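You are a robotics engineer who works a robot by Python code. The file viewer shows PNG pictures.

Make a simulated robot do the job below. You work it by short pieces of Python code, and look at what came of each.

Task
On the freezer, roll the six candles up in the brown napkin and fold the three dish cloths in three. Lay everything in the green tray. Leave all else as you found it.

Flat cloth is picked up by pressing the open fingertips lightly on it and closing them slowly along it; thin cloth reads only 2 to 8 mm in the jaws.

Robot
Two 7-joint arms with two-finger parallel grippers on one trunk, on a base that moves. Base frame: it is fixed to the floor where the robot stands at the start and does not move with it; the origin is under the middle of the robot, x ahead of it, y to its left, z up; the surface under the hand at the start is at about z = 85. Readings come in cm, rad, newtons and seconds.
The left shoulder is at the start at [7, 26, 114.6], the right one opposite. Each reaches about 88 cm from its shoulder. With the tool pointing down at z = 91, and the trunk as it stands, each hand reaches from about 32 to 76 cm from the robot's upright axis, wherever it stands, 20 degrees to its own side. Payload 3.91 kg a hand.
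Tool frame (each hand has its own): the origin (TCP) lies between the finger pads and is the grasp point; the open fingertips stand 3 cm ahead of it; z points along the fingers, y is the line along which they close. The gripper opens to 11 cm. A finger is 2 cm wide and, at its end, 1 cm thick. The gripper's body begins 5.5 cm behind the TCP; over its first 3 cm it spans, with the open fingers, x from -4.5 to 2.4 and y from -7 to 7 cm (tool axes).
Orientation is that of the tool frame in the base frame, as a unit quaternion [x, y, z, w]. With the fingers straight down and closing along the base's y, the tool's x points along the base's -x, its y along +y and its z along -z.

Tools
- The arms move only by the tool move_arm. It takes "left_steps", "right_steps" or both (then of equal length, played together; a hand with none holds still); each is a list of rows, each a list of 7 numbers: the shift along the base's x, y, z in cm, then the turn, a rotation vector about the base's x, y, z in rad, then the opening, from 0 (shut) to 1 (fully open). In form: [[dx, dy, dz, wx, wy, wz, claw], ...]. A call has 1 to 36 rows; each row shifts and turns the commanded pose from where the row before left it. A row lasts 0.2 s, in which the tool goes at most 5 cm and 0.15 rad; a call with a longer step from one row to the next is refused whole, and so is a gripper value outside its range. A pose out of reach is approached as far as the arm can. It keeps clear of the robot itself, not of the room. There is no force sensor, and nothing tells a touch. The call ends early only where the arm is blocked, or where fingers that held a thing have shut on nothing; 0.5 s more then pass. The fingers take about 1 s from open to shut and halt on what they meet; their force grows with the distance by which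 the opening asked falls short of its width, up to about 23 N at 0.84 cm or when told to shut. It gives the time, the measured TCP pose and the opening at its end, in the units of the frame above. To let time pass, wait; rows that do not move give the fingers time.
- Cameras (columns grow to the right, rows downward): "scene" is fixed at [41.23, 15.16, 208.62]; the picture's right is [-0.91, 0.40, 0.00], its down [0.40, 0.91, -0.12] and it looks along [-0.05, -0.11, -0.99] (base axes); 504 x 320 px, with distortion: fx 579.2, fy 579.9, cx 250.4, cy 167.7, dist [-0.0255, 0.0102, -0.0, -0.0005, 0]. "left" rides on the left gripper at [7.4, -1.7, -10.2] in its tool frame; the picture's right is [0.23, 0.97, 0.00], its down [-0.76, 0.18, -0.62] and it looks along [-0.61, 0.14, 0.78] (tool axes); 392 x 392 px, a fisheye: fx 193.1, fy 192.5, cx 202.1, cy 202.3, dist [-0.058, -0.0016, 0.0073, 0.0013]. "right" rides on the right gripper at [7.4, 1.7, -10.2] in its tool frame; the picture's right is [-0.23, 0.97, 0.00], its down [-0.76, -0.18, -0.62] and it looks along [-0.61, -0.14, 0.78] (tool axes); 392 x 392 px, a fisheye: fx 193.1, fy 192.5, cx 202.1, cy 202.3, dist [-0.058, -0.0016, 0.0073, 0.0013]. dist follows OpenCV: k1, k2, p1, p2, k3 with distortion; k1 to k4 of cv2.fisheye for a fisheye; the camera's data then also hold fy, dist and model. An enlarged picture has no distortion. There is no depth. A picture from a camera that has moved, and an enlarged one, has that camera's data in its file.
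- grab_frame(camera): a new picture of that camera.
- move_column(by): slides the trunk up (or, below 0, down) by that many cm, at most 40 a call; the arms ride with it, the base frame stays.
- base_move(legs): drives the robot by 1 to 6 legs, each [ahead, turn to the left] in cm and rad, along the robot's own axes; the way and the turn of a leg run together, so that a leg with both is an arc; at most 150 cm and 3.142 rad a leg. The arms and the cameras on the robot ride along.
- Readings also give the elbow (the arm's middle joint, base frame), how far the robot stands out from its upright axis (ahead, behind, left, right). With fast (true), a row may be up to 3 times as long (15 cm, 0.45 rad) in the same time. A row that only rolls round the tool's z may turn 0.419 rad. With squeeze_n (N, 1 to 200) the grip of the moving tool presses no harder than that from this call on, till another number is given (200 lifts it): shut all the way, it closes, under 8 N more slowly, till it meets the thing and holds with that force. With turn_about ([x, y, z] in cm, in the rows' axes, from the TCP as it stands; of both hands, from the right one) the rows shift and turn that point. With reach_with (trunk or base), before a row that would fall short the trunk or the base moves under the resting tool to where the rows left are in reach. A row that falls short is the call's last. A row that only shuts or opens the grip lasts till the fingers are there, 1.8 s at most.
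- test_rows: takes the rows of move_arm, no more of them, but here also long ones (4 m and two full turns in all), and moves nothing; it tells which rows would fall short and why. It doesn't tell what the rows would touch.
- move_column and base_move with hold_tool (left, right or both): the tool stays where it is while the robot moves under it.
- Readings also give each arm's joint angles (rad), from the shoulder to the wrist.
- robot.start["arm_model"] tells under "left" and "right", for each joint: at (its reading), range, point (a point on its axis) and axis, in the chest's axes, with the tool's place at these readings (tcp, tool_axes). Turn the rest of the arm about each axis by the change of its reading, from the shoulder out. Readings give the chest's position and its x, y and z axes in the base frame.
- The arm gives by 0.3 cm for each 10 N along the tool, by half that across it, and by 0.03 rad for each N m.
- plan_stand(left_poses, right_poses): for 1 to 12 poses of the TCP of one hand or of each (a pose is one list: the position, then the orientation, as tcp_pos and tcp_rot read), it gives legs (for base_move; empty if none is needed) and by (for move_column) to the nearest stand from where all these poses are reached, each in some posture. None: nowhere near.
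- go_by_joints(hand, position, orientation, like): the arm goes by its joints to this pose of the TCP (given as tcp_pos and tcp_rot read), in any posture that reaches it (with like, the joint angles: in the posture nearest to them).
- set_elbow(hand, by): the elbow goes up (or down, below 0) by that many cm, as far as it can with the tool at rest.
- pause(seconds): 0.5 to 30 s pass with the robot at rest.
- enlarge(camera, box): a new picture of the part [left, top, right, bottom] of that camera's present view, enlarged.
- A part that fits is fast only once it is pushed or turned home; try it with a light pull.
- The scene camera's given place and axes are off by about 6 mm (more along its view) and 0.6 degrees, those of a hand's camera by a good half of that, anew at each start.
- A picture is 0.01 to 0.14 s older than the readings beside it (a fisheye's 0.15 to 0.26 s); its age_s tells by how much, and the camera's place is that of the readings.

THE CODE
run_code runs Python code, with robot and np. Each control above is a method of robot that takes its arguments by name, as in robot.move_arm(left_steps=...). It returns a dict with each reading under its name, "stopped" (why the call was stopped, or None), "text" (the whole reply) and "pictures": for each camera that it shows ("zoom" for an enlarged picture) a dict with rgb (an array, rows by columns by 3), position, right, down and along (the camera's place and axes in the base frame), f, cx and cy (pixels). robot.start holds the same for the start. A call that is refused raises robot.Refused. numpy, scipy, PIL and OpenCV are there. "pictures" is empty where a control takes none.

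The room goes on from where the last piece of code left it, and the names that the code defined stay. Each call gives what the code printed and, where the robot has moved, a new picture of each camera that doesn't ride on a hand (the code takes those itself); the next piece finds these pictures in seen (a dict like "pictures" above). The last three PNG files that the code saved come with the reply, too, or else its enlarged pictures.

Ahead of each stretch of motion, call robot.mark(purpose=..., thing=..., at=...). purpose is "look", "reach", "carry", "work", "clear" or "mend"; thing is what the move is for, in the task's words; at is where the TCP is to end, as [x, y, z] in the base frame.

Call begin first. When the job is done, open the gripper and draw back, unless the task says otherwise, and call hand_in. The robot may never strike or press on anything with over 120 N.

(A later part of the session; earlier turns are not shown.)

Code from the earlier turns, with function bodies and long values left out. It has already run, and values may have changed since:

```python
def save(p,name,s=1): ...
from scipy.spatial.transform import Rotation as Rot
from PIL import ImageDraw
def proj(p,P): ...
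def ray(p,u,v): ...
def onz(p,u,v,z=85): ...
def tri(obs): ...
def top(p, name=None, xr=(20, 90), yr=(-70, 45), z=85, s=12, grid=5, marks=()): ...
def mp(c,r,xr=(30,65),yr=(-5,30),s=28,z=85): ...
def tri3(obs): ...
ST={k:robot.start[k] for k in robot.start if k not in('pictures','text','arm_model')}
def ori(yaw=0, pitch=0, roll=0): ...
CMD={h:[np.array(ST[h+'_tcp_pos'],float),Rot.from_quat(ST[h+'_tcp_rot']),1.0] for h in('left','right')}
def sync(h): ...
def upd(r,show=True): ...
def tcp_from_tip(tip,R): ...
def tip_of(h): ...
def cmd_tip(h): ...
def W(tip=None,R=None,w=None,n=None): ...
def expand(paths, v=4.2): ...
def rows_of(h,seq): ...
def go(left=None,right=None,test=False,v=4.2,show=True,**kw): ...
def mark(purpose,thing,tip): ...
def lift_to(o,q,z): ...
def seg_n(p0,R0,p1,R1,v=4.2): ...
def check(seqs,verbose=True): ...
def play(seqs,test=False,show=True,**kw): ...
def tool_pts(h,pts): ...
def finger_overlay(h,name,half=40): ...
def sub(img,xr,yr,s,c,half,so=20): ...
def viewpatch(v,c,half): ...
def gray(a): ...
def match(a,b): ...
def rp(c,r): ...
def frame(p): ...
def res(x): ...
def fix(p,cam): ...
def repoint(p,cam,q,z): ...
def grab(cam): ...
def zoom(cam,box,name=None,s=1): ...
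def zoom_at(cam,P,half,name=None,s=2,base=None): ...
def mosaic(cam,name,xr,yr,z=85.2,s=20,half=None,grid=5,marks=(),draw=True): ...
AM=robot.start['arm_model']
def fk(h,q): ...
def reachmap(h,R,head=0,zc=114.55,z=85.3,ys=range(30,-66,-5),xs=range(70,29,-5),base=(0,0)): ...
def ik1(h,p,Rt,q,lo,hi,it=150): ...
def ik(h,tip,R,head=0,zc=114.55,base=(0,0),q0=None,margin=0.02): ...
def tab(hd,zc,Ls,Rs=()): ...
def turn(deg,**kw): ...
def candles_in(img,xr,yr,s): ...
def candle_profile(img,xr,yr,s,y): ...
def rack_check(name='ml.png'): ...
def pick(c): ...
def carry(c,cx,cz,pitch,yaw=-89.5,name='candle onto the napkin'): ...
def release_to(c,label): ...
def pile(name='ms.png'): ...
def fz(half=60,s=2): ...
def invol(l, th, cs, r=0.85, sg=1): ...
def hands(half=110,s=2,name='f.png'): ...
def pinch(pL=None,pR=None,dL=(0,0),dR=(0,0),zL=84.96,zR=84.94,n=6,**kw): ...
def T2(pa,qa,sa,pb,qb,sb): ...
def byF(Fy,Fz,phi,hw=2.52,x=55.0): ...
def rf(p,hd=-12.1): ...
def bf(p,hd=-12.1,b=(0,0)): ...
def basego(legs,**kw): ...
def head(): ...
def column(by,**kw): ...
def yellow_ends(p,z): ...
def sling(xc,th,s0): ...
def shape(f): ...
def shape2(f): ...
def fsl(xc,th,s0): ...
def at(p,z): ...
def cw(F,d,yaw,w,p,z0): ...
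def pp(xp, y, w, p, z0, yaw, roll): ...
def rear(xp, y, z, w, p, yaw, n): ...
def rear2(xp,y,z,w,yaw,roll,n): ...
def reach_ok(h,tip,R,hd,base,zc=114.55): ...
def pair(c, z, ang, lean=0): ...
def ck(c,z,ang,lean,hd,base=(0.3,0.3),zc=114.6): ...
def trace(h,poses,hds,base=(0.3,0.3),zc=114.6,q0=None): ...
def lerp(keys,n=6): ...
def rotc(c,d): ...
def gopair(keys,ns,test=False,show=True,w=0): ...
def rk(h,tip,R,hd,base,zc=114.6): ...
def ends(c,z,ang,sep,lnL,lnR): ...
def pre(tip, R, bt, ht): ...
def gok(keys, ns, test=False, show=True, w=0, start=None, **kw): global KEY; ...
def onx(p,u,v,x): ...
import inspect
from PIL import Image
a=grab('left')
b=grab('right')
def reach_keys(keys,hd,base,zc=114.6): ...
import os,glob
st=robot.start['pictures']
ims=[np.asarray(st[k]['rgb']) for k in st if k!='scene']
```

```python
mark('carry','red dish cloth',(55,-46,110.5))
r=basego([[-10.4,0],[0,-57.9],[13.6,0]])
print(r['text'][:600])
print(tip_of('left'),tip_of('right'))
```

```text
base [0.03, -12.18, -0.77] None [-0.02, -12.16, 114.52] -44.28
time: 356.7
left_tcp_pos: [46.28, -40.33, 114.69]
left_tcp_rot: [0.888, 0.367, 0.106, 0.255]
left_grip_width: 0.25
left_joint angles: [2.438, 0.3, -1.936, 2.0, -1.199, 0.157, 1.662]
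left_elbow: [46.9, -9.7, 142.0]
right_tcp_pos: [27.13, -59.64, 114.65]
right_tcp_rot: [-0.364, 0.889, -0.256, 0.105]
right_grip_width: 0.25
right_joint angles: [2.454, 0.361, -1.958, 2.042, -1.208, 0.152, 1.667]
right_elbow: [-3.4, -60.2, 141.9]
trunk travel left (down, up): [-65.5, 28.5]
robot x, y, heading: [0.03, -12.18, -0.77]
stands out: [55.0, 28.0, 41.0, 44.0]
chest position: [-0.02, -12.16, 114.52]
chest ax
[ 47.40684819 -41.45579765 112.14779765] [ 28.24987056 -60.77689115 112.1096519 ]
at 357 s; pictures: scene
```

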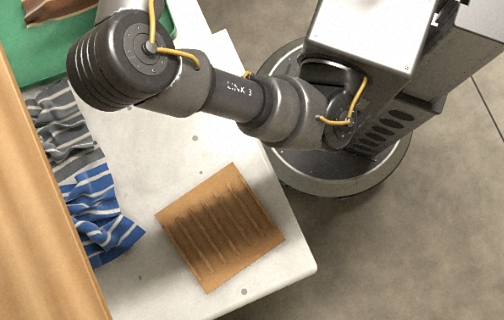

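```python
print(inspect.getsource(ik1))
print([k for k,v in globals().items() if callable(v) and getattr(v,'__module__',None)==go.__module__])
a=grab('left');b=grab('right')
Image.fromarray(np.hstack([a['rgb'],b['rgb']]).astype('uint8')).resize((1568,784),Image.LANCZOS).save('f.png')
```

```text
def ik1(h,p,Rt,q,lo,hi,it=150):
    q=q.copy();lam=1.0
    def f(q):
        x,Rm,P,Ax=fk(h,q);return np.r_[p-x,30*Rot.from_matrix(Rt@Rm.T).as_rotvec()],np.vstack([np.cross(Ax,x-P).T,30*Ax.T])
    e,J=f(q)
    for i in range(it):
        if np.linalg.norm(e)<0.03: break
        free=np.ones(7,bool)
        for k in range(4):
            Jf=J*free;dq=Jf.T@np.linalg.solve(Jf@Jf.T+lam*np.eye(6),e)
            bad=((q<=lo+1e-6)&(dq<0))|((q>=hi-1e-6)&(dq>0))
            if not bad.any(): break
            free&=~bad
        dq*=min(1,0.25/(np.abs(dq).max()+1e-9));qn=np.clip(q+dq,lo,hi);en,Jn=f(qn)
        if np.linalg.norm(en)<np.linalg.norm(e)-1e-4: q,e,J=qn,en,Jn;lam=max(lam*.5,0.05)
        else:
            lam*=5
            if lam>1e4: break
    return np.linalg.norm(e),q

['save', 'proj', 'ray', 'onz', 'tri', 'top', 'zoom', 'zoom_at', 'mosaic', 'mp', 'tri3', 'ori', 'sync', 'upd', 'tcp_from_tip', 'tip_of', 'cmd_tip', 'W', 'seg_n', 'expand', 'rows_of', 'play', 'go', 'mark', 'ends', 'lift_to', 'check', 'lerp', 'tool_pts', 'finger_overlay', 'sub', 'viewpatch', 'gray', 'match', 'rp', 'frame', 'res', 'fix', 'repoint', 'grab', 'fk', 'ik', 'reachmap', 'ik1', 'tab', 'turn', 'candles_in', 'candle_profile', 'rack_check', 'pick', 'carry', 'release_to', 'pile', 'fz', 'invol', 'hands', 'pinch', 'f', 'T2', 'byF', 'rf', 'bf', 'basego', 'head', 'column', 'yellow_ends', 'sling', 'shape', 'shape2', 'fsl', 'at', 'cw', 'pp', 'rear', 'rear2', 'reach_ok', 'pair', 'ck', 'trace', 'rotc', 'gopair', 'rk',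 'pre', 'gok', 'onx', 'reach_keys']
at 361 s; pictures: f.png
```

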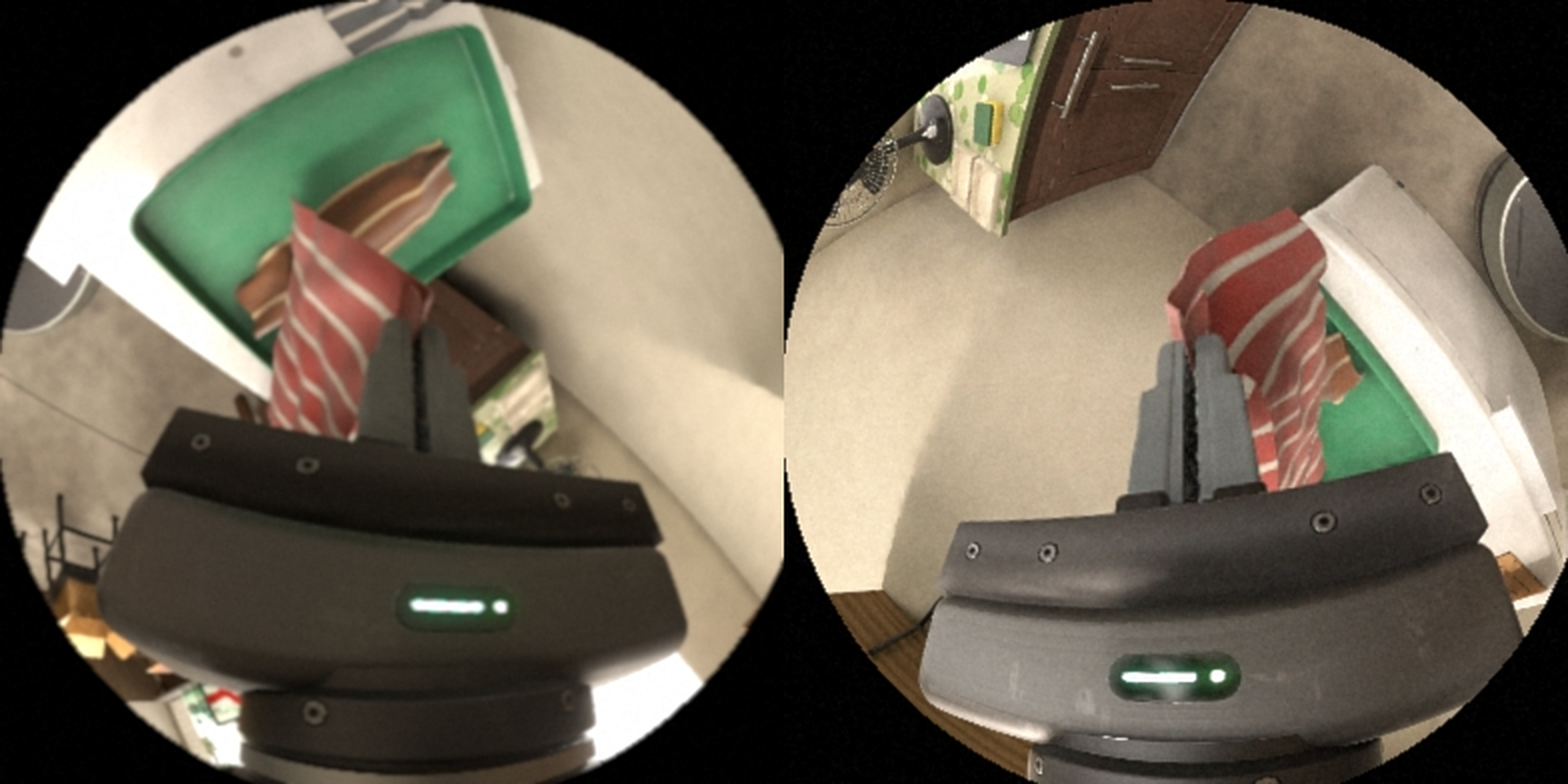

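```python
def curkey():
    tl,tr=cmd_tip('left'),cmd_tip('right');d=tl-tr;c=(tl+tr)/2;ang=np.degrees(np.arctan2(d[1],d[0]))
    n=np.array([-np.sin(np.radians(ang)),np.cos(np.radians(ang)),0]);ln=[]
    for h in('left','right'):
        zb=-CMD[h][1].apply([0,0,1]);ln.append(np.degrees(np.arctan2(zb@n,zb[2])))
    return np.array([c[0],c[1],c[2],ang,np.hypot(d[0],d[1]),*ln])
K0=curkey();print(K0.round(2))
def joints_along(keys,h='left',n=3):
    b=ST['chest position'];hd=head();q=np.array(ST[h+'_joint angles'],float);Rb=Rot.from_euler('z',hd,degrees=True)
    for k in lerp(keys,n):
        t,R=ends(k[:2],*k[2:])[0 if h=='left' else 1]
        e,q=ik(h,t,R,hd,b[2],b[:2],q0=q);x,Rm,P,Ax=fk(h,q);Pw=Rb.apply(P)+b
        print(k.round(1),round(e,1),'elb',Pw[3].round(0),'wr',Pw[5].round(0),Pw[6].round(0),q.round(2))
keys=[K0,(55.5,-46,110.5,-3,27.5,50,0),(55.5,-45,105,-3,27.5,40,0),(55.5,-36.4,97.5,-3,27.5,25,0),(55.5,-44.6,88.7,-3,27.5,15,0),(55.5,-41.4,85.5,-3,27.5,0,0)]
joints_along(keys);joints_along(keys,'right')
```

```text
[ 37.83 -51.12 112.13  45.24  27.21  32.07  32.13]
[ 43.7 -49.4 111.6  29.2  27.3  38.   21.4] 0.0 elb [ 53.  -4. 137.] wr [ 49. -31. 129.] [ 51. -34. 125.] [ 2.34  0.53 -2.    1.91 -1.02  0.02  1.13]
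[ 49.6 -47.7 111.   13.1  27.4  44.   10.7] 0.0 elb [ 57.  -1. 132.] wr [ 59. -30. 127.] [ 60. -33. 123.] [ 2.22  0.68 -2.03  1.69 -0.77  0.12  0.58]
[ 55.5 -46.  110.5  -3.   27.5  50.    0. ] 0.0 elb [ 58.  -2. 128.] wr [ 70. -30. 125.] [ 70. -34. 121.] [ 2.08  0.68 -2.05  1.33 -0.56  0.47  0.15]
[ 55.5 -45.7 108.7  -3.   27.5  46.7   0. ] 0.0 elb [ 58.  -3. 128.] wr [ 70. -30. 124.] [ 70. -34. 120.] [ 2.07  0.66 -2.08  1.32 -0.59  0.48  0.14]
[ 55.5 -45.3 106.8  -3.   27.5  43.3   0. ] 0.0 elb [ 58.  -4. 128.] wr [ 70. -31. 123.] [ 70. -35. 119.] [ 2.07  0.64 -2.1   1.31 -0.62  0.49  0.13]
[ 55.5 -45.  105.   -3.   27.5  40.    0. ] 0.0 elb [ 58.  -5. 128.] wr [ 70. -32. 122.] [ 70. -35. 118.] [ 2.06  0.61 -2.13  1.29 -0.64  0.5   0.13]
[ 55.5 -42.1 102.5  -3.   27.5  35.    0. ] 0.0 elb [ 58.  -4. 128.] wr [ 70. -30. 121.] [ 70. -33. 116.] [ 2.07  0.63 -2.18  1.34 -0.69  0.49  0.11]
[ 55.5 -39.3 100.   -3.   27.5  30.    0. ] 0.0 elb [ 58.  -4. 129.] wr [ 70. -29. 119.] [ 70. -32. 114.] [ 2.08  0.64 -2.23  1.38 -0.74  0.49  0.08]
[ 55.5 -36.4  97.5  -3.   27.5  25.    0. ] 0.0 elb [ 58.  -3. 128.] wr [ 70. -28. 117.] [ 70. -30. 112.] [ 2.09  0.65 -2.27  1.42 -0.78  0.48  0.06]
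[ 55.5 -39.1  94.6  -3.   27.5  21.7   0. ] 0.0 elb [ 58.  -8. 127.] wr [ 70. -32. 115.] [ 70. -34. 110.] [ 2.01  0.54 -2.29  1.3  -0.78  0.5   0.07]
[ 55.5 -41.9  91.6  -3.   27.5  18.3   0. ] 0.0 elb [ 57. -13. 125.] wr [ 70. -36. 113.] [ 69. -37. 107.] [ 1.94  0.42 -2.31  1.16 -0.78  0.54  0.07]
[ 55.5 -44.6  88.7  -3.   27.5  15.    0. ] 0.0 elb [ 55. -18. 123.] wr [ 70. -40. 110.] [ 69. -41. 105.] [ 1.85  0.28 -2.36  0.96 -0.79  0.62  0.05]
[ 55.5 -43.5  87.6  -3.   27.5  10.    0. ] 0.0 elb [ 54. -19. 122.] wr [ 69. -40. 109.] [ 69. -41. 104.] [ 1.84  0.23 -2.42  0.9  -0.83  0.68  0.03]
[ 55.5 -42.5  86.6  -3.   27.5   5.    0. ] 0.0 elb [ 53. -21. 121.] wr [ 69. -41. 108.] [ 69. -42. 103.] [ 1.81  0.17 -2.5   0.83 -0.87  0.76  0.01]
[ 55.5 -41.4  85.5  -3.   27.5   0.    0. ] 0.0 elb [ 51. -23. 119.] wr [ 69. -42. 108.] [ 69. -42. 102.] [ 1.76  0.1  -2.55  0.7  -0.99  0.82 -0.08]
[ 43.7 -49.4 111.6  29.2  27.3  38.   21.4] 0.0 elb [  4. -55. 142.] wr [ 28. -49. 132.] [ 29. -51. 127.] [ 2.42  0.13 -1.95  1.76 -1.28  0.42  1.85]
[ 49.6 -47.7 111.   13.1  27.4  44.   10.7] 0.0 elb [ 11. -50. 140.] wr [ 35. -47. 133.] [ 36. -48. 127.] [ 2.36 -0.08 -1.96  1.41 -1.36  0.68  1.97]
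[ 55.5 -46.  110.5  -3.   27.5  50.    0. ] 0.0 elb [ 16. -45. 137.] wr [ 42. -45. 133.] [ 42. -45. 127.] [ 2.29 -0.31 -2.04  0.98 -1.43  0.94  2.04]
[ 55.5 -45.7 108.7  -3.   27.5  46.7   0. ] 0.0 elb [ 17. -46. 136.] wr [ 42. -45. 131.] [ 42. -45. 125.] [ 2.24 -0.28 -1.98  1.04 -1.42  0.86  2.1 ]
[ 55.5 -45.3 106.8  -3.   27.5  43.3   0. ] 0.0 elb [ 17. -47. 135.] wr [ 42. -45. 129.] [ 42. -45. 123.] [ 2.21 -0.26 -1.94  1.09 -1.4   0.79  2.15]
[ 55.5 -45.  105.   -3.   27.5  40.    0. ] 0.0 elb [ 17. -48. 134.] wr [ 42. -44. 127.] [ 42. -44. 122.] [ 2.17 -0.25 -1.91  1.13 -1.38  0.73  2.2 ]
[ 55.5 -42.1 102.5  -3.   27.5  35.    0. ] 0.0 elb [ 18. -48. 133.] wr [ 42. -41. 125.] [ 42. -41. 119.] [ 2.12 -0.26 -1.85  1.2  -1.36  0.65  2.31]
[ 55.5 -39.3 100.   -3.   27.5  30.    0. ] 0.0 elb [ 19. -48. 131.] wr [ 42. -39. 122.] [ 42. -39. 117.] [ 2.08 -0.29 -1.82  1.25 -1.34  0.59  2.4 ]
[ 55.5 -36.4  97.5  -3.   27.5  25.    0. ] 0.0 elb [ 20. -47. 130.] wr [ 42. -36. 120.] [ 42. -36. 114.] [ 2.04 -0.33 -1.8   1.28 -1.32  0.53  2.48]
[ 55.5 -39.1  94.6  -3.   27.5  21.7   0. ] 0.0 elb [ 20. -49. 128.] wr [ 42. -38. 117.] [ 42. -38. 111.] [ 1.98 -0.29 -1.85  1.3  -1.29  0.48  2.46]
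[ 55.5 -41.9  91.6  -3.   27.5  18.3   0. ] 0.0 elb [ 20. -51. 126.] wr [ 42. -41. 114.] [ 42. -41. 108.] [ 1.92 -0.25 -1.9   1.3  -1.26  0.43  2.42]
[ 55.5 -44.6  88.7  -3.   27.5  15.    0. ] 0.0 elb [ 20. -52. 124.] wr [ 42. -44. 111.] [ 42. -44. 105.] [ 1.87 -0.22 -1.95  1.28 -1.22  0.4   2.37]
[ 55.5 -43.5  87.6  -3.   27.5  10.    0. ] 0.0 elb [ 20. -52. 123.] wr [ 42. -43. 110.] [ 42. -43. 104.] [ 1.85 -0.24 -1.95  1.29 -1.21  0.38  2.4 ]
[ 55.5 -42.5  86.6  -3.   27.5   5.    0. ] 0.0 elb [ 20. -51. 123.] wr [ 42. -42. 109.] [ 42. -42. 103.] [ 1.83 -0.26 -1.95  1.29 -1.21  0.36  2.42]
[ 55.5 -41.4  85.5  -3.   27.5   0.    0. ] 0.0 elb [ 21. -51. 122.] wr [ 42. -41. 108.] [ 42. -41. 102.] [ 1.81 -0.27 -1.95  1.3  -1.2   0.34  2.44]
at 361 s; pictures: none, as the robot has not moved
```

```python
print(AM['left']['range'],AM['right']['range'])
s_=grab('scene');save(s_,'s.png',2)
for z in (136,138,140,142,144): print(z,onz(s_,2,50,z).round(1),onz(s_,108,316,z).round(1))
def joints_along(keys,h='left',n=3,zc=None,q=None):
    b=np.array(ST['chest position'],float);hd=head();q=np.array(ST[h+'_joint angles'] if q is None else q,float);Rb=Rot.from_euler('z',hd,degrees=True)
    if zc: b[2]=zc
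    for k in [np.array(keys[0],float)]+lerp(keys,n):
        t,R=ends(k[:2],*k[2:])[0 if h=='left' else 1]
        e,q=ik(h,t,R,hd,b[2],b[:2],q0=q);x,Rm,P,Ax=fk(h,q);Pw=Rb.apply(P)+b
        print(k.round(1),round(e,1),'elb',Pw[3].round(0),'wr',Pw[5].round(0),q.round(2))
keys=[K0,(55.5,-46,110.5,-3,27.5,50,15),(55.5,-36.4,97.5,-3,27.5,25,0),(55.5,-44.6,88.7,-3,27.5,10,0),(55.5,-41.4,85.5,-3,27.5,0,0)]
joints_along(keys,zc=106.5);joints_along(keys,'right',zc=106.5)
```

```text
[[-1.15192, 2.96706], [-0.40143, 2.56563], [-2.56563, 2.56563], [0.03491, 2.51327], [-1.46608, 1.46608], [-2.00713, 2.00713], [-3.00197, 3.00197]] [[-1.15192, 2.96706], [-0.40143, 2.56563], [-2.56563, 2.56563], [0.03491, 2.51327], [-1.46608, 1.46608], [-2.00713, 2.00713], [-3.00197, 3.00197]]
136 [ 60.8 -19.9 136. ] [ 60.8  16.4 136. ]
138 [ 60.2 -18.9 138. ] [ 60.2  16.3 138. ]
140 [ 59.7 -18.  140. ] [ 59.7  16.3 140. ]
142 [ 59.2 -17.  142. ] [ 59.2  16.3 142. ]
144 [ 58.6 -16.  144. ] [ 58.6  16.2 144. ]
[ 37.8 -51.1 112.1  45.2  27.2  32.1  32.1] 0.0 elb [ 44.  -8. 137.] wr [ 39. -33. 131.] [ 2.56  0.29 -1.91  1.83 -1.26  0.34  1.52]
[ 43.7 -49.4 111.6  29.2  27.3  38.   26.4] 0.0 elb [ 50.  -3. 133.] wr [ 49. -31. 129.] [ 2.47  0.49 -1.98  1.76 -1.07  0.22  1.06]
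[ 49.6 -47.7 111.   13.1  27.4  44.   20.7] 0.0 elb [ 54.  -1. 128.] wr [ 59. -30. 127.] [ 2.35  0.62 -2.02  1.56 -0.85  0.3   0.57]
[ 55.5 -46.  110.5  -3.   27.5  50.   15. ] 0.0 elb [ 56.  -3. 124.] wr [ 70. -30. 125.] [ 2.2   0.61 -2.06  1.2  -0.65  0.62  0.17]
[ 55.5 -42.8 106.2  -3.   27.5  41.7  10. ] 0.0 elb [ 56.  -3. 125.] wr [ 70. -29. 123.] [ 2.22  0.62 -2.14  1.26 -0.73  0.63  0.13]
[ 55.5 -39.6 101.8  -3.   27.5  33.3   5. ] 0.0 elb [ 56.  -3. 125.] wr [ 70. -28. 120.] [ 2.23  0.62 -2.22  1.31 -0.8   0.63  0.09]
[ 55.5 -36.4  97.5  -3.   27.5  25.    0. ] 0.0 elb [ 56.  -3. 125.] wr [ 70. -28. 117.] [ 2.23  0.6  -2.3   1.35 -0.86  0.63  0.06]
[ 55.5 -39.1  94.6  -3.   27.5  20.    0. ] 0.0 elb [ 55.  -9. 124.] wr [ 70. -32. 115.] [ 2.15  0.47 -2.33  1.22 -0.87  0.67  0.05]
[ 55.5 -41.9  91.6  -3.   27.5  15.    0. ] 0.0 elb [ 54. -14. 122.] wr [ 70. -37. 113.] [ 2.07  0.33 -2.39  1.05 -0.89  0.74  0.04]
[ 55.5 -44.6  88.7  -3.   27.5  10.    0. ] 0.0 elb [ 52. -20. 119.] wr [ 69. -42. 110.] [ 1.97  0.16 -2.5   0.81 -0.9   0.88  0.01]
[ 55.5 -43.5  87.6  -3.   27.5   6.7   0. ] 0.0 elb [ 51. -21. 118.] wr [ 69. -42. 109.] [ 1.95  0.13 -2.55  0.79 -0.93  0.91 -0.02]
[ 55.5 -42.5  86.6  -3.   27.5   3.3   0. ] 0.0 elb [ 51. -23. 117.] wr [ 69. -42. 109.] [ 1.91  0.1  -2.55  0.71 -1.05  0.92 -0.12]
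[ 55.5 -41.4  85.5  -3.   27.5   0.    0. ] 0.1 elb [ 50. -25. 114.] wr [ 69. -42. 107.] [ 1.83  0.04 -2.55  0.54 -1.24  0.95 -0.32]
[ 37.8 -51.1 112.1  45.2  27.2  32.1  32.1] 0.0 elb [ -6. -57. 137.] wr [ 20. -53. 131.] [ 2.58  0.35 -1.93  1.87 -1.26  0.34  1.5 ]
[ 43.7 -49.4 111.6  29.2  27.3  38.   26.4] 0.0 elb [  2. -52. 137.] wr [ 27. -48. 131.] [ 2.55  0.1  -1.94  1.65 -1.37  0.5   1.73]
[ 49.6 -47.7 111.   13.1  27.4  44.   20.7] 0.0 elb [  9. -44. 136.] wr [ 34. -43. 132.] [ 2.54 -0.18 -2.03  1.29 -1.45  0.74  1.84]
[ 55.5 -46.  110.5  -3.   27.5  50.   15. ] 2.6 elb [ 12. -37. 135.] wr [ 39. -40. 131.] [ 2.6  -0.38 -2.29  1.15 -1.1   1.1   2.25]
[ 55.5 -42.8 106.2  -3.   27.5  41.7  10. ] 1.3 elb [ 14. -39. 133.] wr [ 41. -39. 128.] [ 2.52 -0.38 -2.18  1.17 -1.13  1.05  2.33]
[ 55.5 -39.6 101.8  -3.   27.5  33.3   5. ] 0.3 elb [ 15. -40. 131.] wr [ 42. -37. 124.] [ 2.41 -0.38 -2.06  1.18 -1.18  0.96  2.39]
[ 55.5 -36.4  97.5  -3.   27.5  25.    0. ] 0.0 elb [ 17. -43. 129.] wr [ 42. -36. 120.] [ 2.3  -0.36 -1.94  1.25 -1.15  0.84  2.51]
[ 55.5 -39.1  94.6  -3.   27.5  20.    0. ] 0.0 elb [ 17. -45. 127.] wr [ 42. -38. 117.] [ 2.23 -0.31 -1.98  1.3  -1.13  0.77  2.5 ]
[ 55.5 -41.9  91.6  -3.   27.5  15.    0. ] 0.0 elb [ 17. -47. 126.] wr [ 42. -41. 114.] [ 2.17 -0.27 -2.02  1.32 -1.1   0.71  2.48]
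[ 55.5 -44.6  88.7  -3.   27.5  10.    0. ] 0.0 elb [ 18. -49. 124.] wr [ 42. -44. 111.] [ 2.11 -0.24 -2.07  1.32 -1.07  0.66  2.45]
[ 55.5 -43.5  87.6  -3.   27.5   6.7   0. ] 0.0 elb [ 18. -49. 123.] wr [ 42. -43. 110.] [ 2.09 -0.25 -2.06  1.34 -1.06  0.63  2.48]
[ 55.5 -42.5  86.6  -3.   27.5   3.3   0. ] 0.0 elb [ 19. -49. 123.] wr [ 42. -42. 109.] [ 2.08 -0.27 -2.05  1.35 -1.06  0.6   2.51]
[ 55.5 -41.4  85.5  -3.   27.5   0.    0. ] 0.0 elb [ 19. -49. 122.] wr [ 42. -41. 108.] [ 2.06 -0.28 -2.04  1.36 -1.05  0.58  2.53]
at 361 s; pictures: s.png
```

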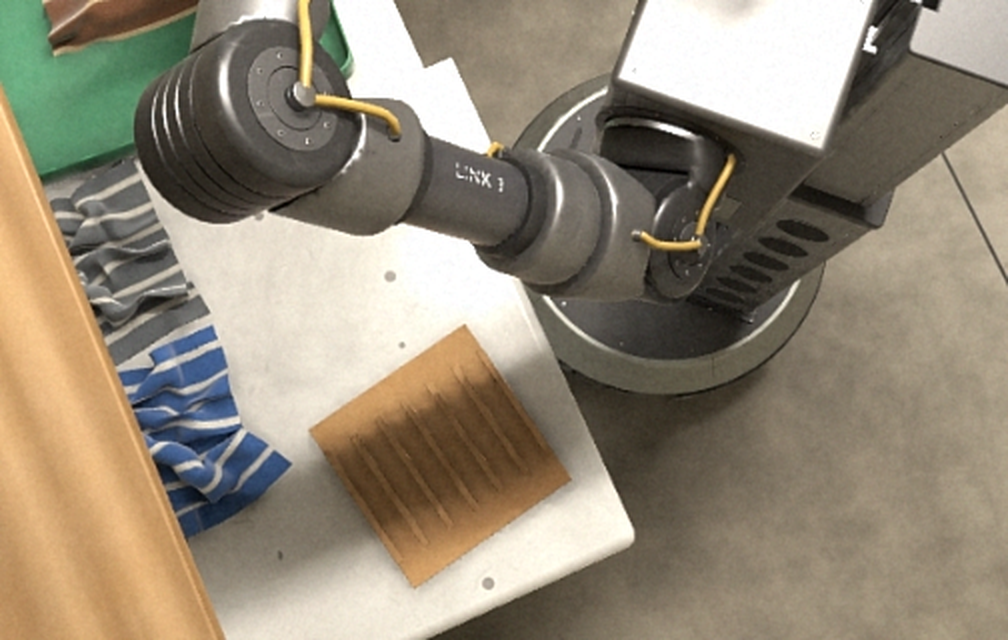

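```python
def clr(keys,zc,n=5):
    out=[]
    for h in('left','right'):
        b=np.array(ST['chest position'],float);hd=head();q=np.array(ST[h+'_joint angles'],float);Rb=Rot.from_euler('z',hd,degrees=True);b[2]=zc
        es=[];ds=[];ws=[]
        for k in [np.array(keys[0],float)]+lerp(keys,n):
            t,R=ends(k[:2],*k[2:])[0 if h=='left' else 1]
            e,q=ik(h,t,R,hd,b[2],b[:2],q0=q);x,Rm,P,Ax=fk(h,q);Pw=Rb.apply(P)+b
            D=lambda p:np.hypot(max(59.7-p[0],0),max(138-p[2],0))
            es.append(e);ds.append(D(Pw[3]));ws.append(D(Pw[5]))
        out.append((h,round(max(es),1),round(min(ds),1),round(min(ws),1)))
    return out
tail=[(55.5,-45,105,-3,27.5,42,0),(55.5,-36.4,97.5,-3,27.5,25,0),(55.5,-44.6,88.7,-3,27.5,12,0),(55.5,-41.4,85.5,-3,27.5,0,0)]
for zc in (114.5,110.5,108.5,106.5):
    print(zc)
    print(' direct',clr([K0,(55.5,-46,110.3,-3,27.5,50,-5)]+tail,zc))
    print(' lean first',clr([K0,(42,-51,110.5,35,27.4,58,15),(55.5,-46,110.3,-3,27.5,58,-5)]+tail,zc))
    print(' via -52',clr([K0,(44,-53,110.5,25,27.4,55,15),(55.5,-49,110.3,-3,27.5,55,0)]+tail,zc))
```

```text
114.5
 direct [('left', np.float64(0.0), np.float64(6.1), np.float64(11.1)), ('right', np.float64(0.0), np.float64(40.7), np.float64(18.9))]
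 lean first [('left', np.float64(0.0), np.float64(6.4), np.float64(16.0)), ('right', np.float64(0.0), np.float64(40.6), np.float64(18.9))]
 via -52 [('left', np.float64(0.0), np.float64(6.2), np.float64(15.0)), ('right', np.float64(0.0), np.float64(40.6), np.float64(18.8))]
110.5
 direct [('left', np.float64(0.0), np.float64(8.2), np.float64(11.1)), ('right', np.float64(0.0), np.float64(41.8), np.float64(18.9))]
 lean first [('left', np.float64(0.0), np.float64(8.5), np.float64(16.0)), ('right', np.float64(0.0), np.float64(41.8), np.float64(19.0))]
 via -52 [('left', np.float64(0.0), np.float64(8.4), np.float64(15.0)), ('right', np.float64(0.0), np.float64(41.8), np.float64(18.8))]
108.5
 direct [('left', np.float64(0.0), np.float64(9.3), np.float64(11.1)), ('right', np.float64(0.0), np.float64(42.6), np.float64(18.9))]
 lean first [('left', np.float64(0.0), np.float64(9.7), np.float64(16.0)), ('right', np.float64(0.0), np.float64(42.6), np.float64(19.0))]
 via -52 [('left', np.float64(0.0), np.float64(9.5), np.float64(15.0)), ('right', np.float64(0.0), np.float64(42.9), np.float64(18.8))]
106.5
 direct [('left', np.float64(0.1), np.float64(10.6), np.float64(11.1)), ('right', np.float64(0.0), np.float64(43.6), np.float64(18.9))]
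 lean first [('left', np.float64(0.1), np.float64(10.8), np.float64(16.0)), ('right', np.float64(0.0), np.float64(43.6), np.float64(18.9))]
 via -52 [('left', np.float64(0.1), np.float64(10.7), np.float64(15.0)), ('right', np.float64(0.0), np.float64(43.6), np.float64(18.8))]
at 361 s; pictures: none, as the robot has not moved
```

```python
print(CMD['left'][2],CMD['right'][2])
mark('carry','red dish cloth',(55.5,-46,110.3))
column(-8,hold_tool='both')
print(ST['left_elbow'],ST['right_elbow'],ST['left_grip_width'],ST['right_grip_width'],tip_of('left'),tip_of('right'))
K0=curkey();print(K0.round(2))
K1=np.array((55.5,-46,110.3,-3,27.5,50,-5))
print(gok([K1],[9],test=True,start=K0))
joints_along([K0,K1],n=6)
```

```text
0 0
column None [0.06, -12.24, 106.79]
[44.2, -7.7, 137.1] [-5.4, -57.4, 137.0] 0.25 0.25 [ 47.47385562 -41.54057013 112.10416593] [ 28.35987056 -60.85689115 112.0696519 ]
[ 37.92 -51.2  112.09  45.3   27.17  31.94  32.13]
9 rows: right hand would fall short: row 8, 9 (row 8: the arm would meet the robot's body; short by 1.2 cm and 0.052 rad; another posture of the arm reaches the last pose; with reach_with the robot looks for a place from which the rows are in reach)
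False
[ 37.9 -51.2 112.1  45.3  27.2  31.9  32.1] 0.0 elb [ 44.  -8. 137.] wr [ 39. -33. 131.] [ 2.55  0.29 -1.91  1.83 -1.26  0.34  1.52]
[ 40.8 -50.3 111.8  37.3  27.2  34.9  25.9] 0.0 elb [ 47.  -5. 135.] wr [ 44. -32. 130.] [ 2.51  0.39 -1.95  1.82 -1.17  0.25  1.3 ]
[ 43.8 -49.5 111.5  29.2  27.3  38.   19.8] 0.0 elb [ 50.  -3. 133.] wr [ 49. -31. 129.] [ 2.46  0.49 -1.98  1.77 -1.07  0.21  1.06]
[ 46.7 -48.6 111.2  21.2  27.3  41.   13.6] 0.0 elb [ 53.  -2. 131.] wr [ 54. -30. 128.] [ 2.4   0.57 -2.    1.69 -0.96  0.22  0.81]
[ 49.6 -47.7 110.9  13.1  27.4  44.    7.4] 0.0 elb [ 54.  -1. 128.] wr [ 60. -30. 127.] [ 2.34  0.62 -2.02  1.57 -0.85  0.28  0.57]
[ 52.6 -46.9 110.6   5.1  27.4  47.    1.2] 0.0 elb [ 56.  -2. 126.] wr [ 65. -30. 126.] [ 2.27  0.64 -2.04  1.42 -0.74  0.42  0.35]
[ 55.5 -46.  110.3  -3.   27.5  50.   -5. ] 0.0 elb [ 57.  -3. 124.] wr [ 70. -30. 124.] [ 2.19  0.62 -2.06  1.22 -0.65  0.61  0.17]
at 363 s; pictures: scene
```

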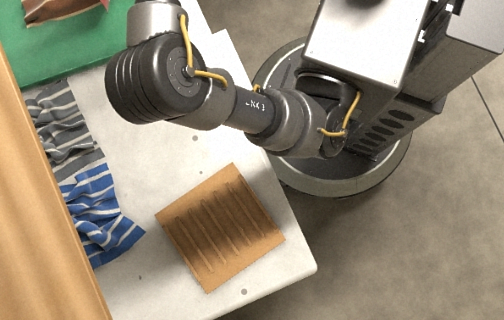

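```python
for y,lr in ((-46,-15),(-46,-25),(-49,-5),(-49,-15)):
    K1=np.array((55.5,y,110.3,-3,27.5,50,lr))
    print(y,lr);print(gok([K1,(55.5,-45,105,-3,27.5,42,min(lr+5,0)),(55.5,-36.4,97.5,-3,27.5,25,min(lr+5,0)),(55.5,-44.6,88.7,-3,27.5,12,0),(55.5,-41.4,85.5,-3,27.5,0,0)],[9,3,5,5,3],test=True,start=K0))
```

```text
-46 -15
25 rows: every row is in reach
True
-46 -25
33 rows: every row is in reach
True
-49 -5
25 rows: right hand would fall short: row 8, 9, 12 (row 8: the arm would meet the robot's body; short by 1.1 cm and 0.052 rad; the last pose is in reach with the trunk moved by 5.0 cm; with reach_with the robot looks for a place from which the rows are in reach)
False
-49 -15
25 rows: every row is in reach
True
at 363 s; pictures: scene
```

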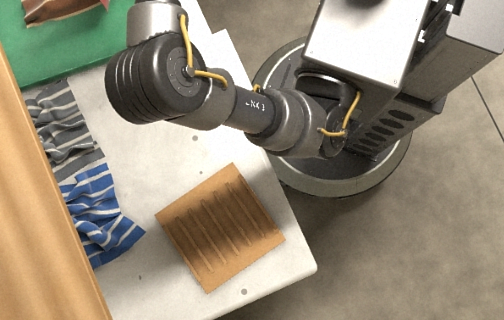

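```python
K1=np.array((55.5,-46,110.3,-3,27.5,50,-15))
Km=K0+(K1-K0)*0.33
gok([Km],[4],start=K0,show=False);print(ST['left_elbow'],ST['chest position'])
e=ST['left_elbow']
if np.hypot(max(59.7-e[0],0),max(138-e[2],0))>9.5:
    gok([K1],[8],start=KEY);print(ST['left_elbow'],ST['chest position'])
a=grab('left');b=grab('right')
Image.fromarray(np.hstack([a['rgb'],b['rgb']]).astype('uint8')).resize((1568,784),Image.LANCZOS).save('f.png')
```

```text
[50.1, -3.5, 132.8] [0.11, -12.24, 106.45]
8 rows: right hand would fall short: row 6 (row 6: the arm would meet the robot's body; short by 0.7 cm and 0.035 rad; another posture of the arm reaches the last pose; with reach_with the robot looks for a place from which the rows are in reach)
Traceback (most recent call last):
  File "code174", line 6, in <module>
    gok([K1],[8],start=KEY);print(ST['left_elbow'],ST['chest position'])
    ~~~^^^^^^^^^^^^^^^^^^^^
  File "code159", line 12, in gok
    r=go(L,R_,test=test,show=show,**kw)
  File "code9", line 50, in go
    return play(expand(paths,v),test,show,**kw)
  File "code10", line 18, in play
    if not check(seqs,False): raise RuntimeError('out of reach, not run')
                              ^^^^^^^^^^^^^^^^^^^^^^^^^^^^^^^^^^^^^^^^^^^
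RuntimeError: out of reach, not run
at 366 s; pictures: scene
```

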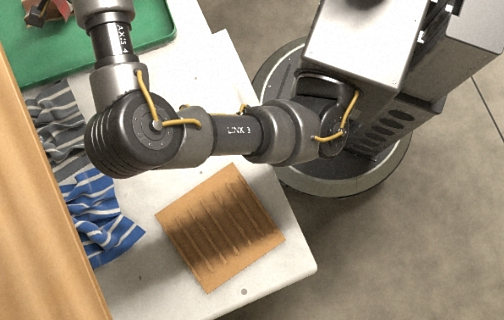

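```python
Ka=KEY+(K1-KEY)*0.55;Ka[6]=-12
K1=np.array((55.5,-46,110.3,-3,27.5,50,-20))
ok=gok([Ka,K1],[5,4],test=True,start=KEY)
if ok:
    gok([Ka,K1],[5,4],start=KEY);print(ST['left_elbow'],ST['chest position'])
a=grab('left');b=grab('right')
Image.fromarray(np.hstack([a['rgb'],b['rgb']]).astype('uint8')).resize((1568,784),Image.LANCZOS).save('f.png')
```

```text
9 rows: every row is in reach
t 369.1 stop: None
  left [69.55, -44.56, 112.06] cmd [ 69.35 -44.42 112.23] dang 0.005 w 0.25 elb [56.5, -3.4, 124.2] q [ 2.19  0.62 -2.06  1.2  -0.64  0.62  0.17]
  right [41.82, -46.33, 113.08] cmd [ 41.72 -46.31 113.12] dang 0.003 w 0.25 elb [13.7, -46.3, 131.3] q [ 2.38 -0.24 -2.3   0.9  -0.98  1.49  2.23]
[56.5, -3.4, 124.2] [0.06, -12.23, 106.55]
at 370 s; pictures: scene, f.png
```

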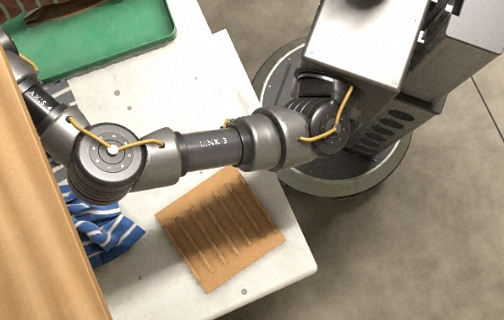

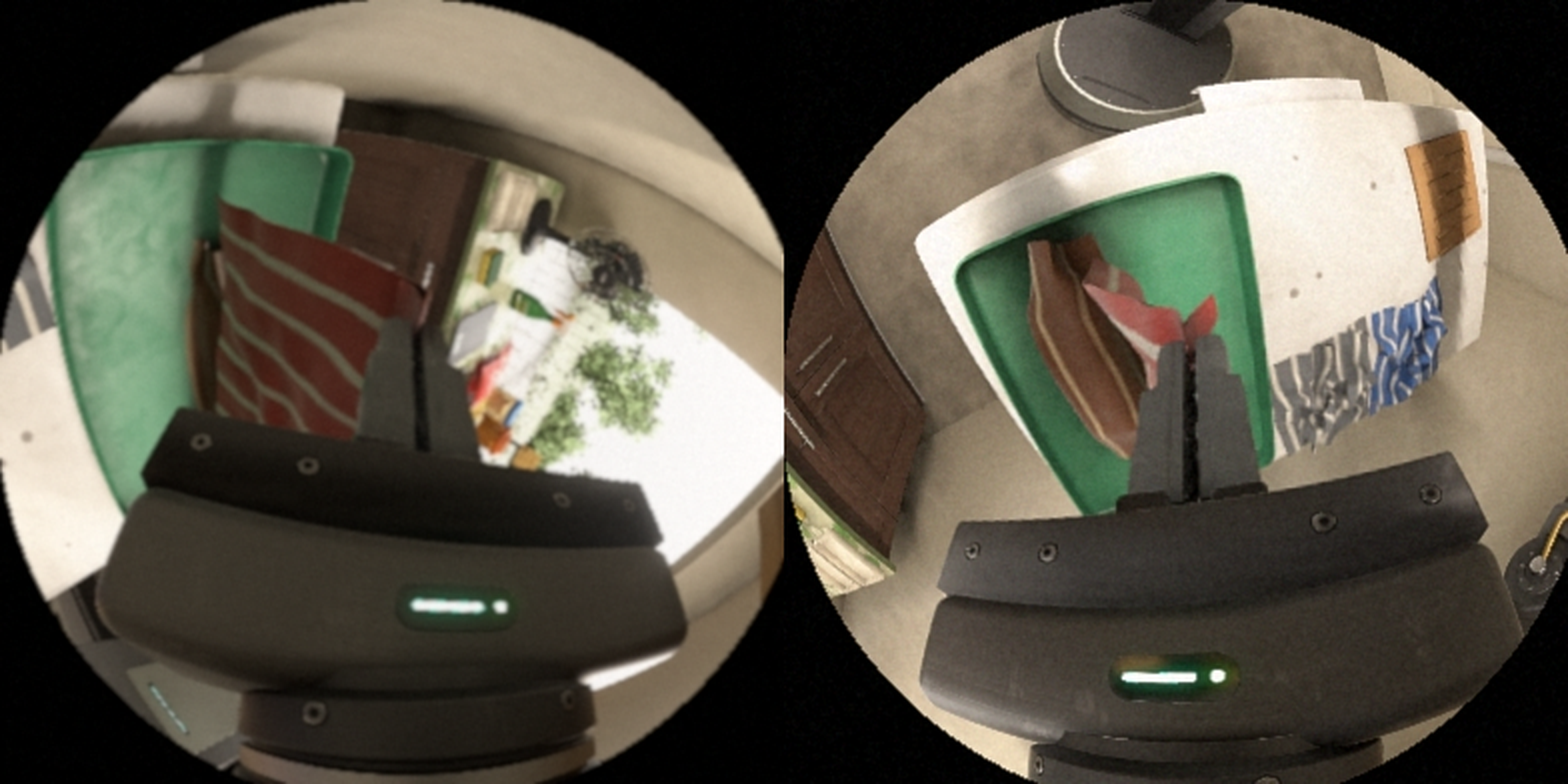

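```python
za=zoom_at('left',[68,-46,95],75);zb=zoom_at('right',[42,-46,95],75)
print(za['rgb'].shape,za['position'],zb['position'])
def ov(p,pts,s=2):
    I=Image.fromarray(np.asarray(p['rgb']).astype('uint8'));I=I.resize((I.width*s,I.height*s),Image.LANCZOS);D=ImageDraw.Draw(I)
    for P in pts:
        u,v=(proj(p,P)+.5)*s;D.ellipse([u-3,v-3,u+3,v+3],outline=(0,255,255));
    return np.asarray(I)
tl,tr=tip_of('left'),tip_of('right');print(tl,tr)
pl_=[tl+[2.1,0,-d] for d in (0,5,10,15,19.7)];pr_=[tr+[-2.1,0,-d] for d in (0,5,10,15,19.7)]
save(np.hstack([ov(za,pl_),ov(zb,pr_)]),'f.png')
```

```text
(392, 392, 3) [ 77.56373694 -35.26389234 117.4419177 ] [ 34.04453755 -47.92204617 122.7876516 ]
[ 69.42083329 -46.86167914 110.14021119] [ 41.88239397 -45.30938985 110.25963444]
at 371 s; pictures: f.png
```

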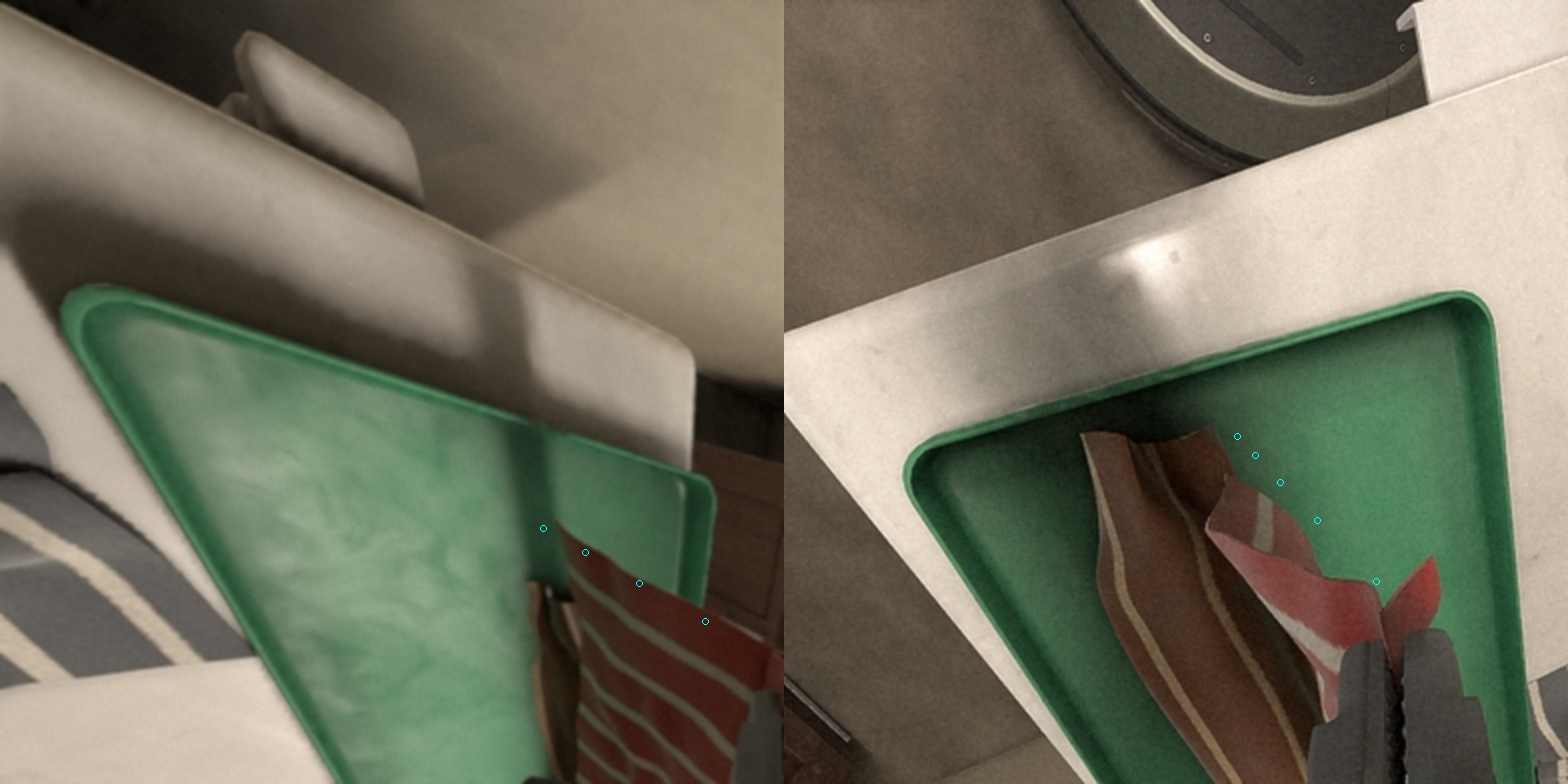

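```python
def look2(P=(68,-42,87),Q=(42,-42,87),half=75,pl=(),pr=()):
    global za,zb
    za=zoom_at('left',P,half);zb=zoom_at('right',Q,half)
    save(np.hstack([ov(za,pl),ov(zb,pr)]),'f.png')
ks=[(55.5,-44.8,106,-3,27.6,44,-18),(55.5,-42.8,103.6,-3,27.6,38,-17),(55.5,-38.3,100.3,-3,27.6,28,-15)]
mark('work','red dish cloth',(55.5,-38.3,100.3))
if gok(ks,[3,3,6],test=True,start=KEY):
    gok(ks,[3,3,6],start=KEY)
    look2()
```

```text
12 rows: every row is in reach
t 374.4 stop: None
  left [69.54, -37.75, 102.82] cmd [ 69.35 -37.62 102.95] dang 0.003 w 0.25 elb [56.2, -4.1, 124.6] q [ 2.2   0.59 -2.2   1.27 -0.92  0.64  0.02]
  right [41.8, -38.39, 103.17] cmd [ 41.68 -38.35 103.2 ] dang 0.003 w 0.25 elb [15.3, -49.3, 127.8] q [ 2.22 -0.19 -1.87  1.22 -1.13  0.94  2.43]
at 375 s; pictures: scene, f.png
```

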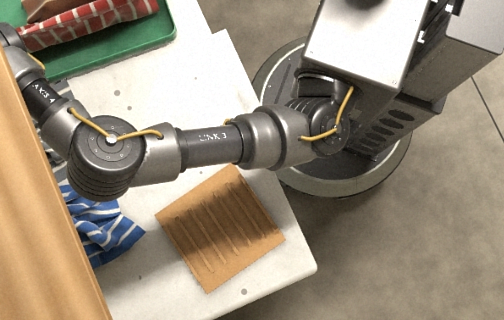

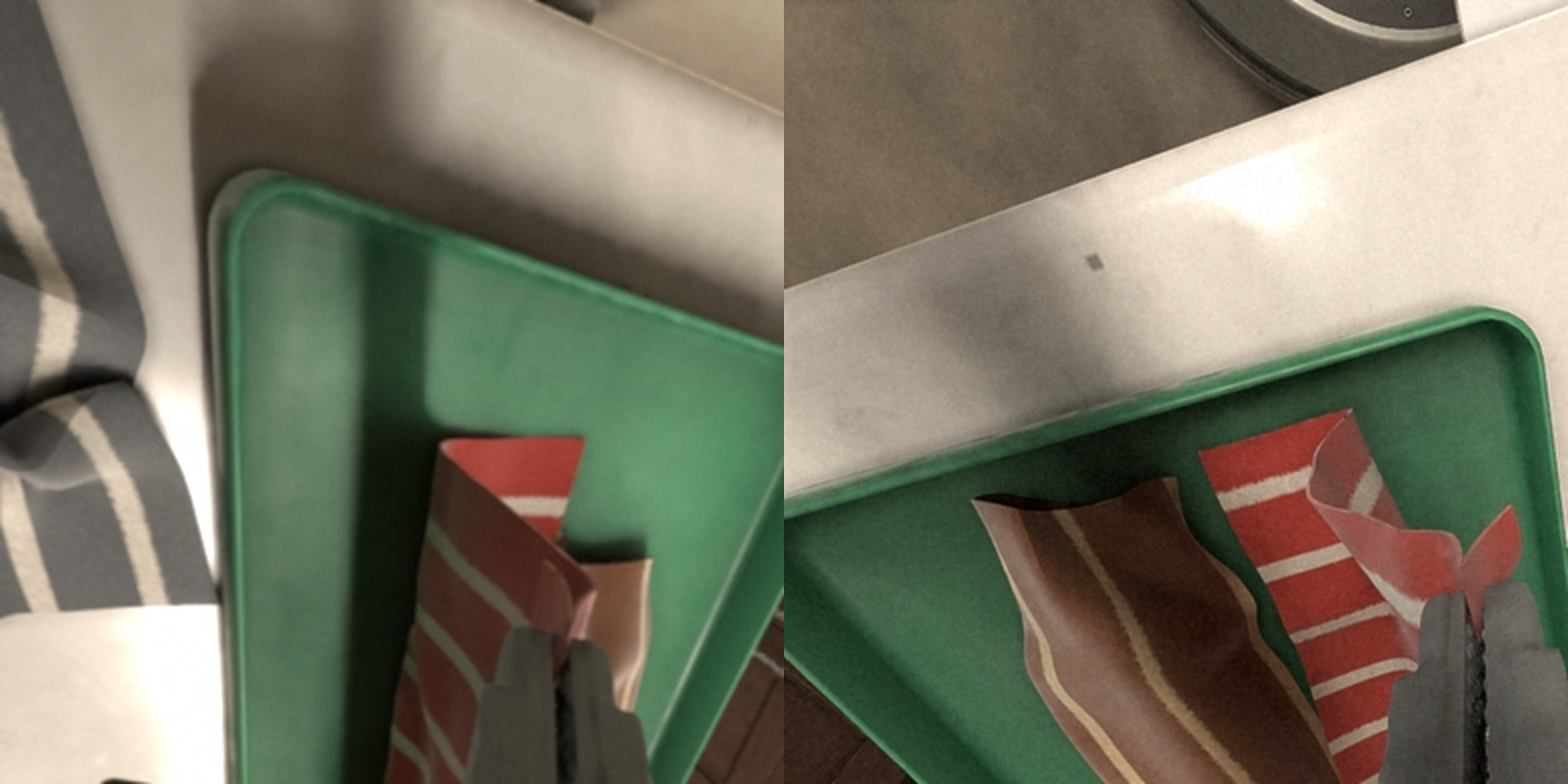

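```python
def oz(p,u,v,z=85.45,s=2): return onz(p,(u+.5)/s-.5,(v+.5)/s-.5,z).round(2)
print('far',oz(za,583,437),oz(za,500,438),oz(za,441,440),oz(za,441,440,86.5))
print('near',oz(zb,1199-784,452),oz(zb,1351-784,409),oz(zb,1351-784,409,86.5),oz(zb,1330-784,730))
print(tip_of('left'),tip_of('right'))
m1=mosaic('scene',None,(33,78),(-58,-28),z=85.45,s=16);m2=mosaic('right',None,(33,78),(-58,-28),z=85.45,s=16);m3=mosaic('left',None,(33,78),(-58,-28),z=85.45,s=16)
def grid_(m,xr,yr,s,g=5):
    I=Image.fromarray(m);D=ImageDraw.Draw(I,'RGBA');H,W_=m.shape[:2]
    for x in range(int(np.ceil(xr[0]/g)*g),int(xr[1])+1,g):
        r=(xr[1]-x)*s;D.line([0,r,W_,r],fill=(0,255,255,60));D.text((2,r-11),str(x),fill=(255,255,0,255))
    for y in range(int(np.ceil(yr[0]/g)*g),int(yr[1])+1,g):
        c=(yr[1]-y)*s;D.line([c,0,c,H],fill=(0,255,255,60));D.text((c+2,H-12),str(y),fill=(255,255,0,255))
    return np.asarray(I)
def tri_m(z=85.45,xr=(33,78),yr=(-58,-28),s=17,cams=('scene','right','left'),name='m.png'):
    save(np.hstack([grid_(mosaic(c,None,xr,yr,z=z,s=s),xr,yr,s) for c in cams]),name)
tri_m()
```

```text
far [ 71.11 -48.52  85.45] [ 70.78 -44.5   85.45] [ 70.52 -41.93  85.45] [ 70.8  -41.49  86.5 ]
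near [ 39.37 -44.36  85.45] [ 39.84 -38.27  85.45] [ 39.62 -38.31  86.5 ] [ 53.98 -45.25  85.45]
[ 69.46140497 -39.16221617 100.17434917] [ 41.8384227  -37.60574501 100.27457813]
at 375 s; pictures: m.png
```

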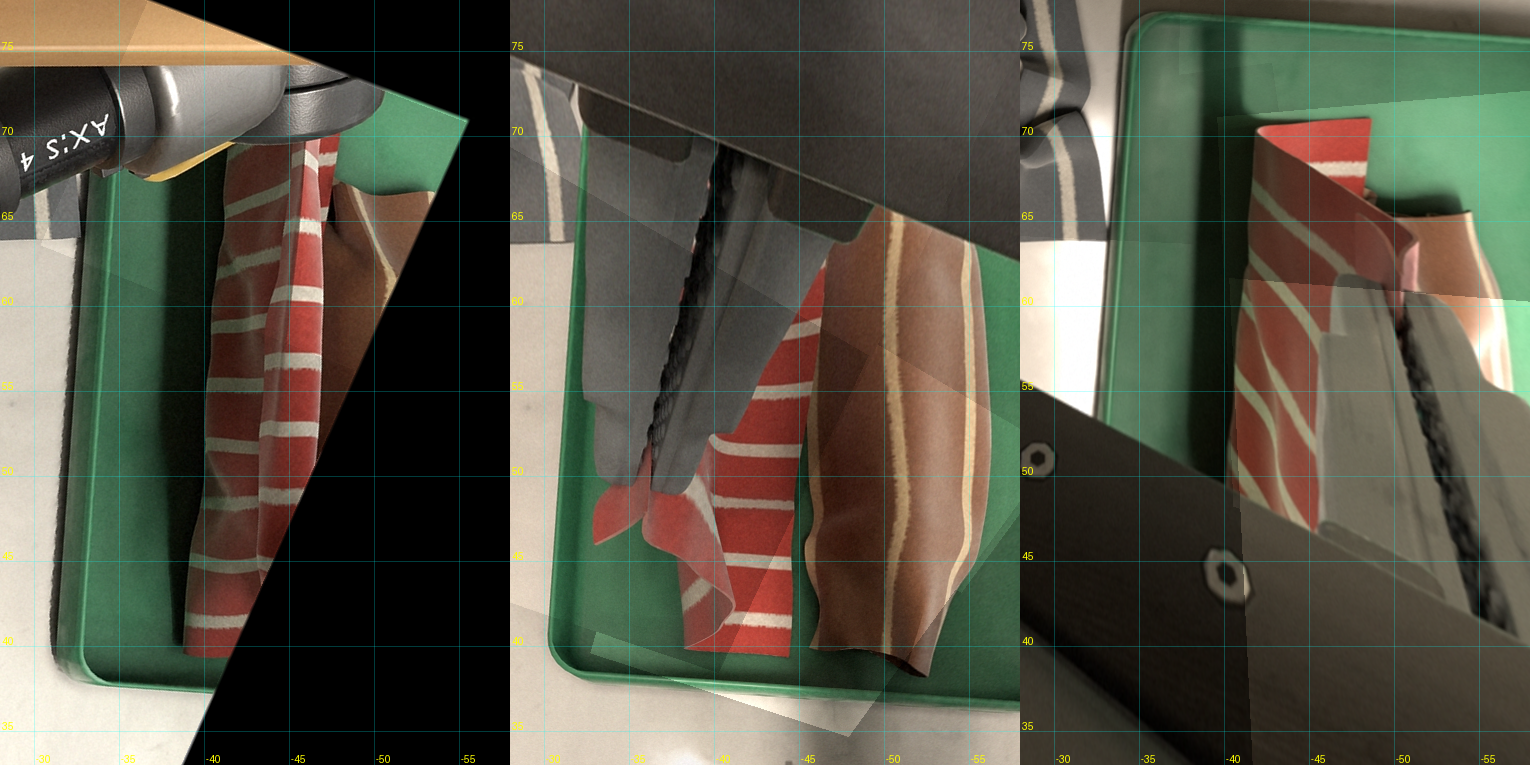

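```python
def key2(xc,yfar,ynear,z,lnL,lnR,sep=27.6):
    ang=np.degrees(np.arcsin((yfar-ynear)/sep));return (xc,(yfar+ynear)/2,z,ang,sep,lnL,lnR)
ks=[key2(55.5,-34.8,-36.6,99.8,22,-15)]
if gok(ks,[5],test=True,start=KEY):
    gok(ks,[5],start=KEY)
    tri_m()
```

```text
5 rows: every row is in reach
t 376.2 stop: None
  left [69.37, -33.83, 102.42] cmd [ 69.2  -33.68 102.58] dang 0.005 w 0.25 elb [56.2, -2.3, 124.9] q [ 2.23  0.63 -2.16  1.34 -1.09  0.56  0.07]
  right [41.84, -37.35, 102.66] cmd [ 41.78 -37.37 102.7 ] dang 0.003 w 0.25 elb [15.9, -48.0, 127.8] q [ 2.23 -0.23 -1.9   1.2  -1.11  0.97  2.33]
at 376 s; pictures: scene, m.png
```

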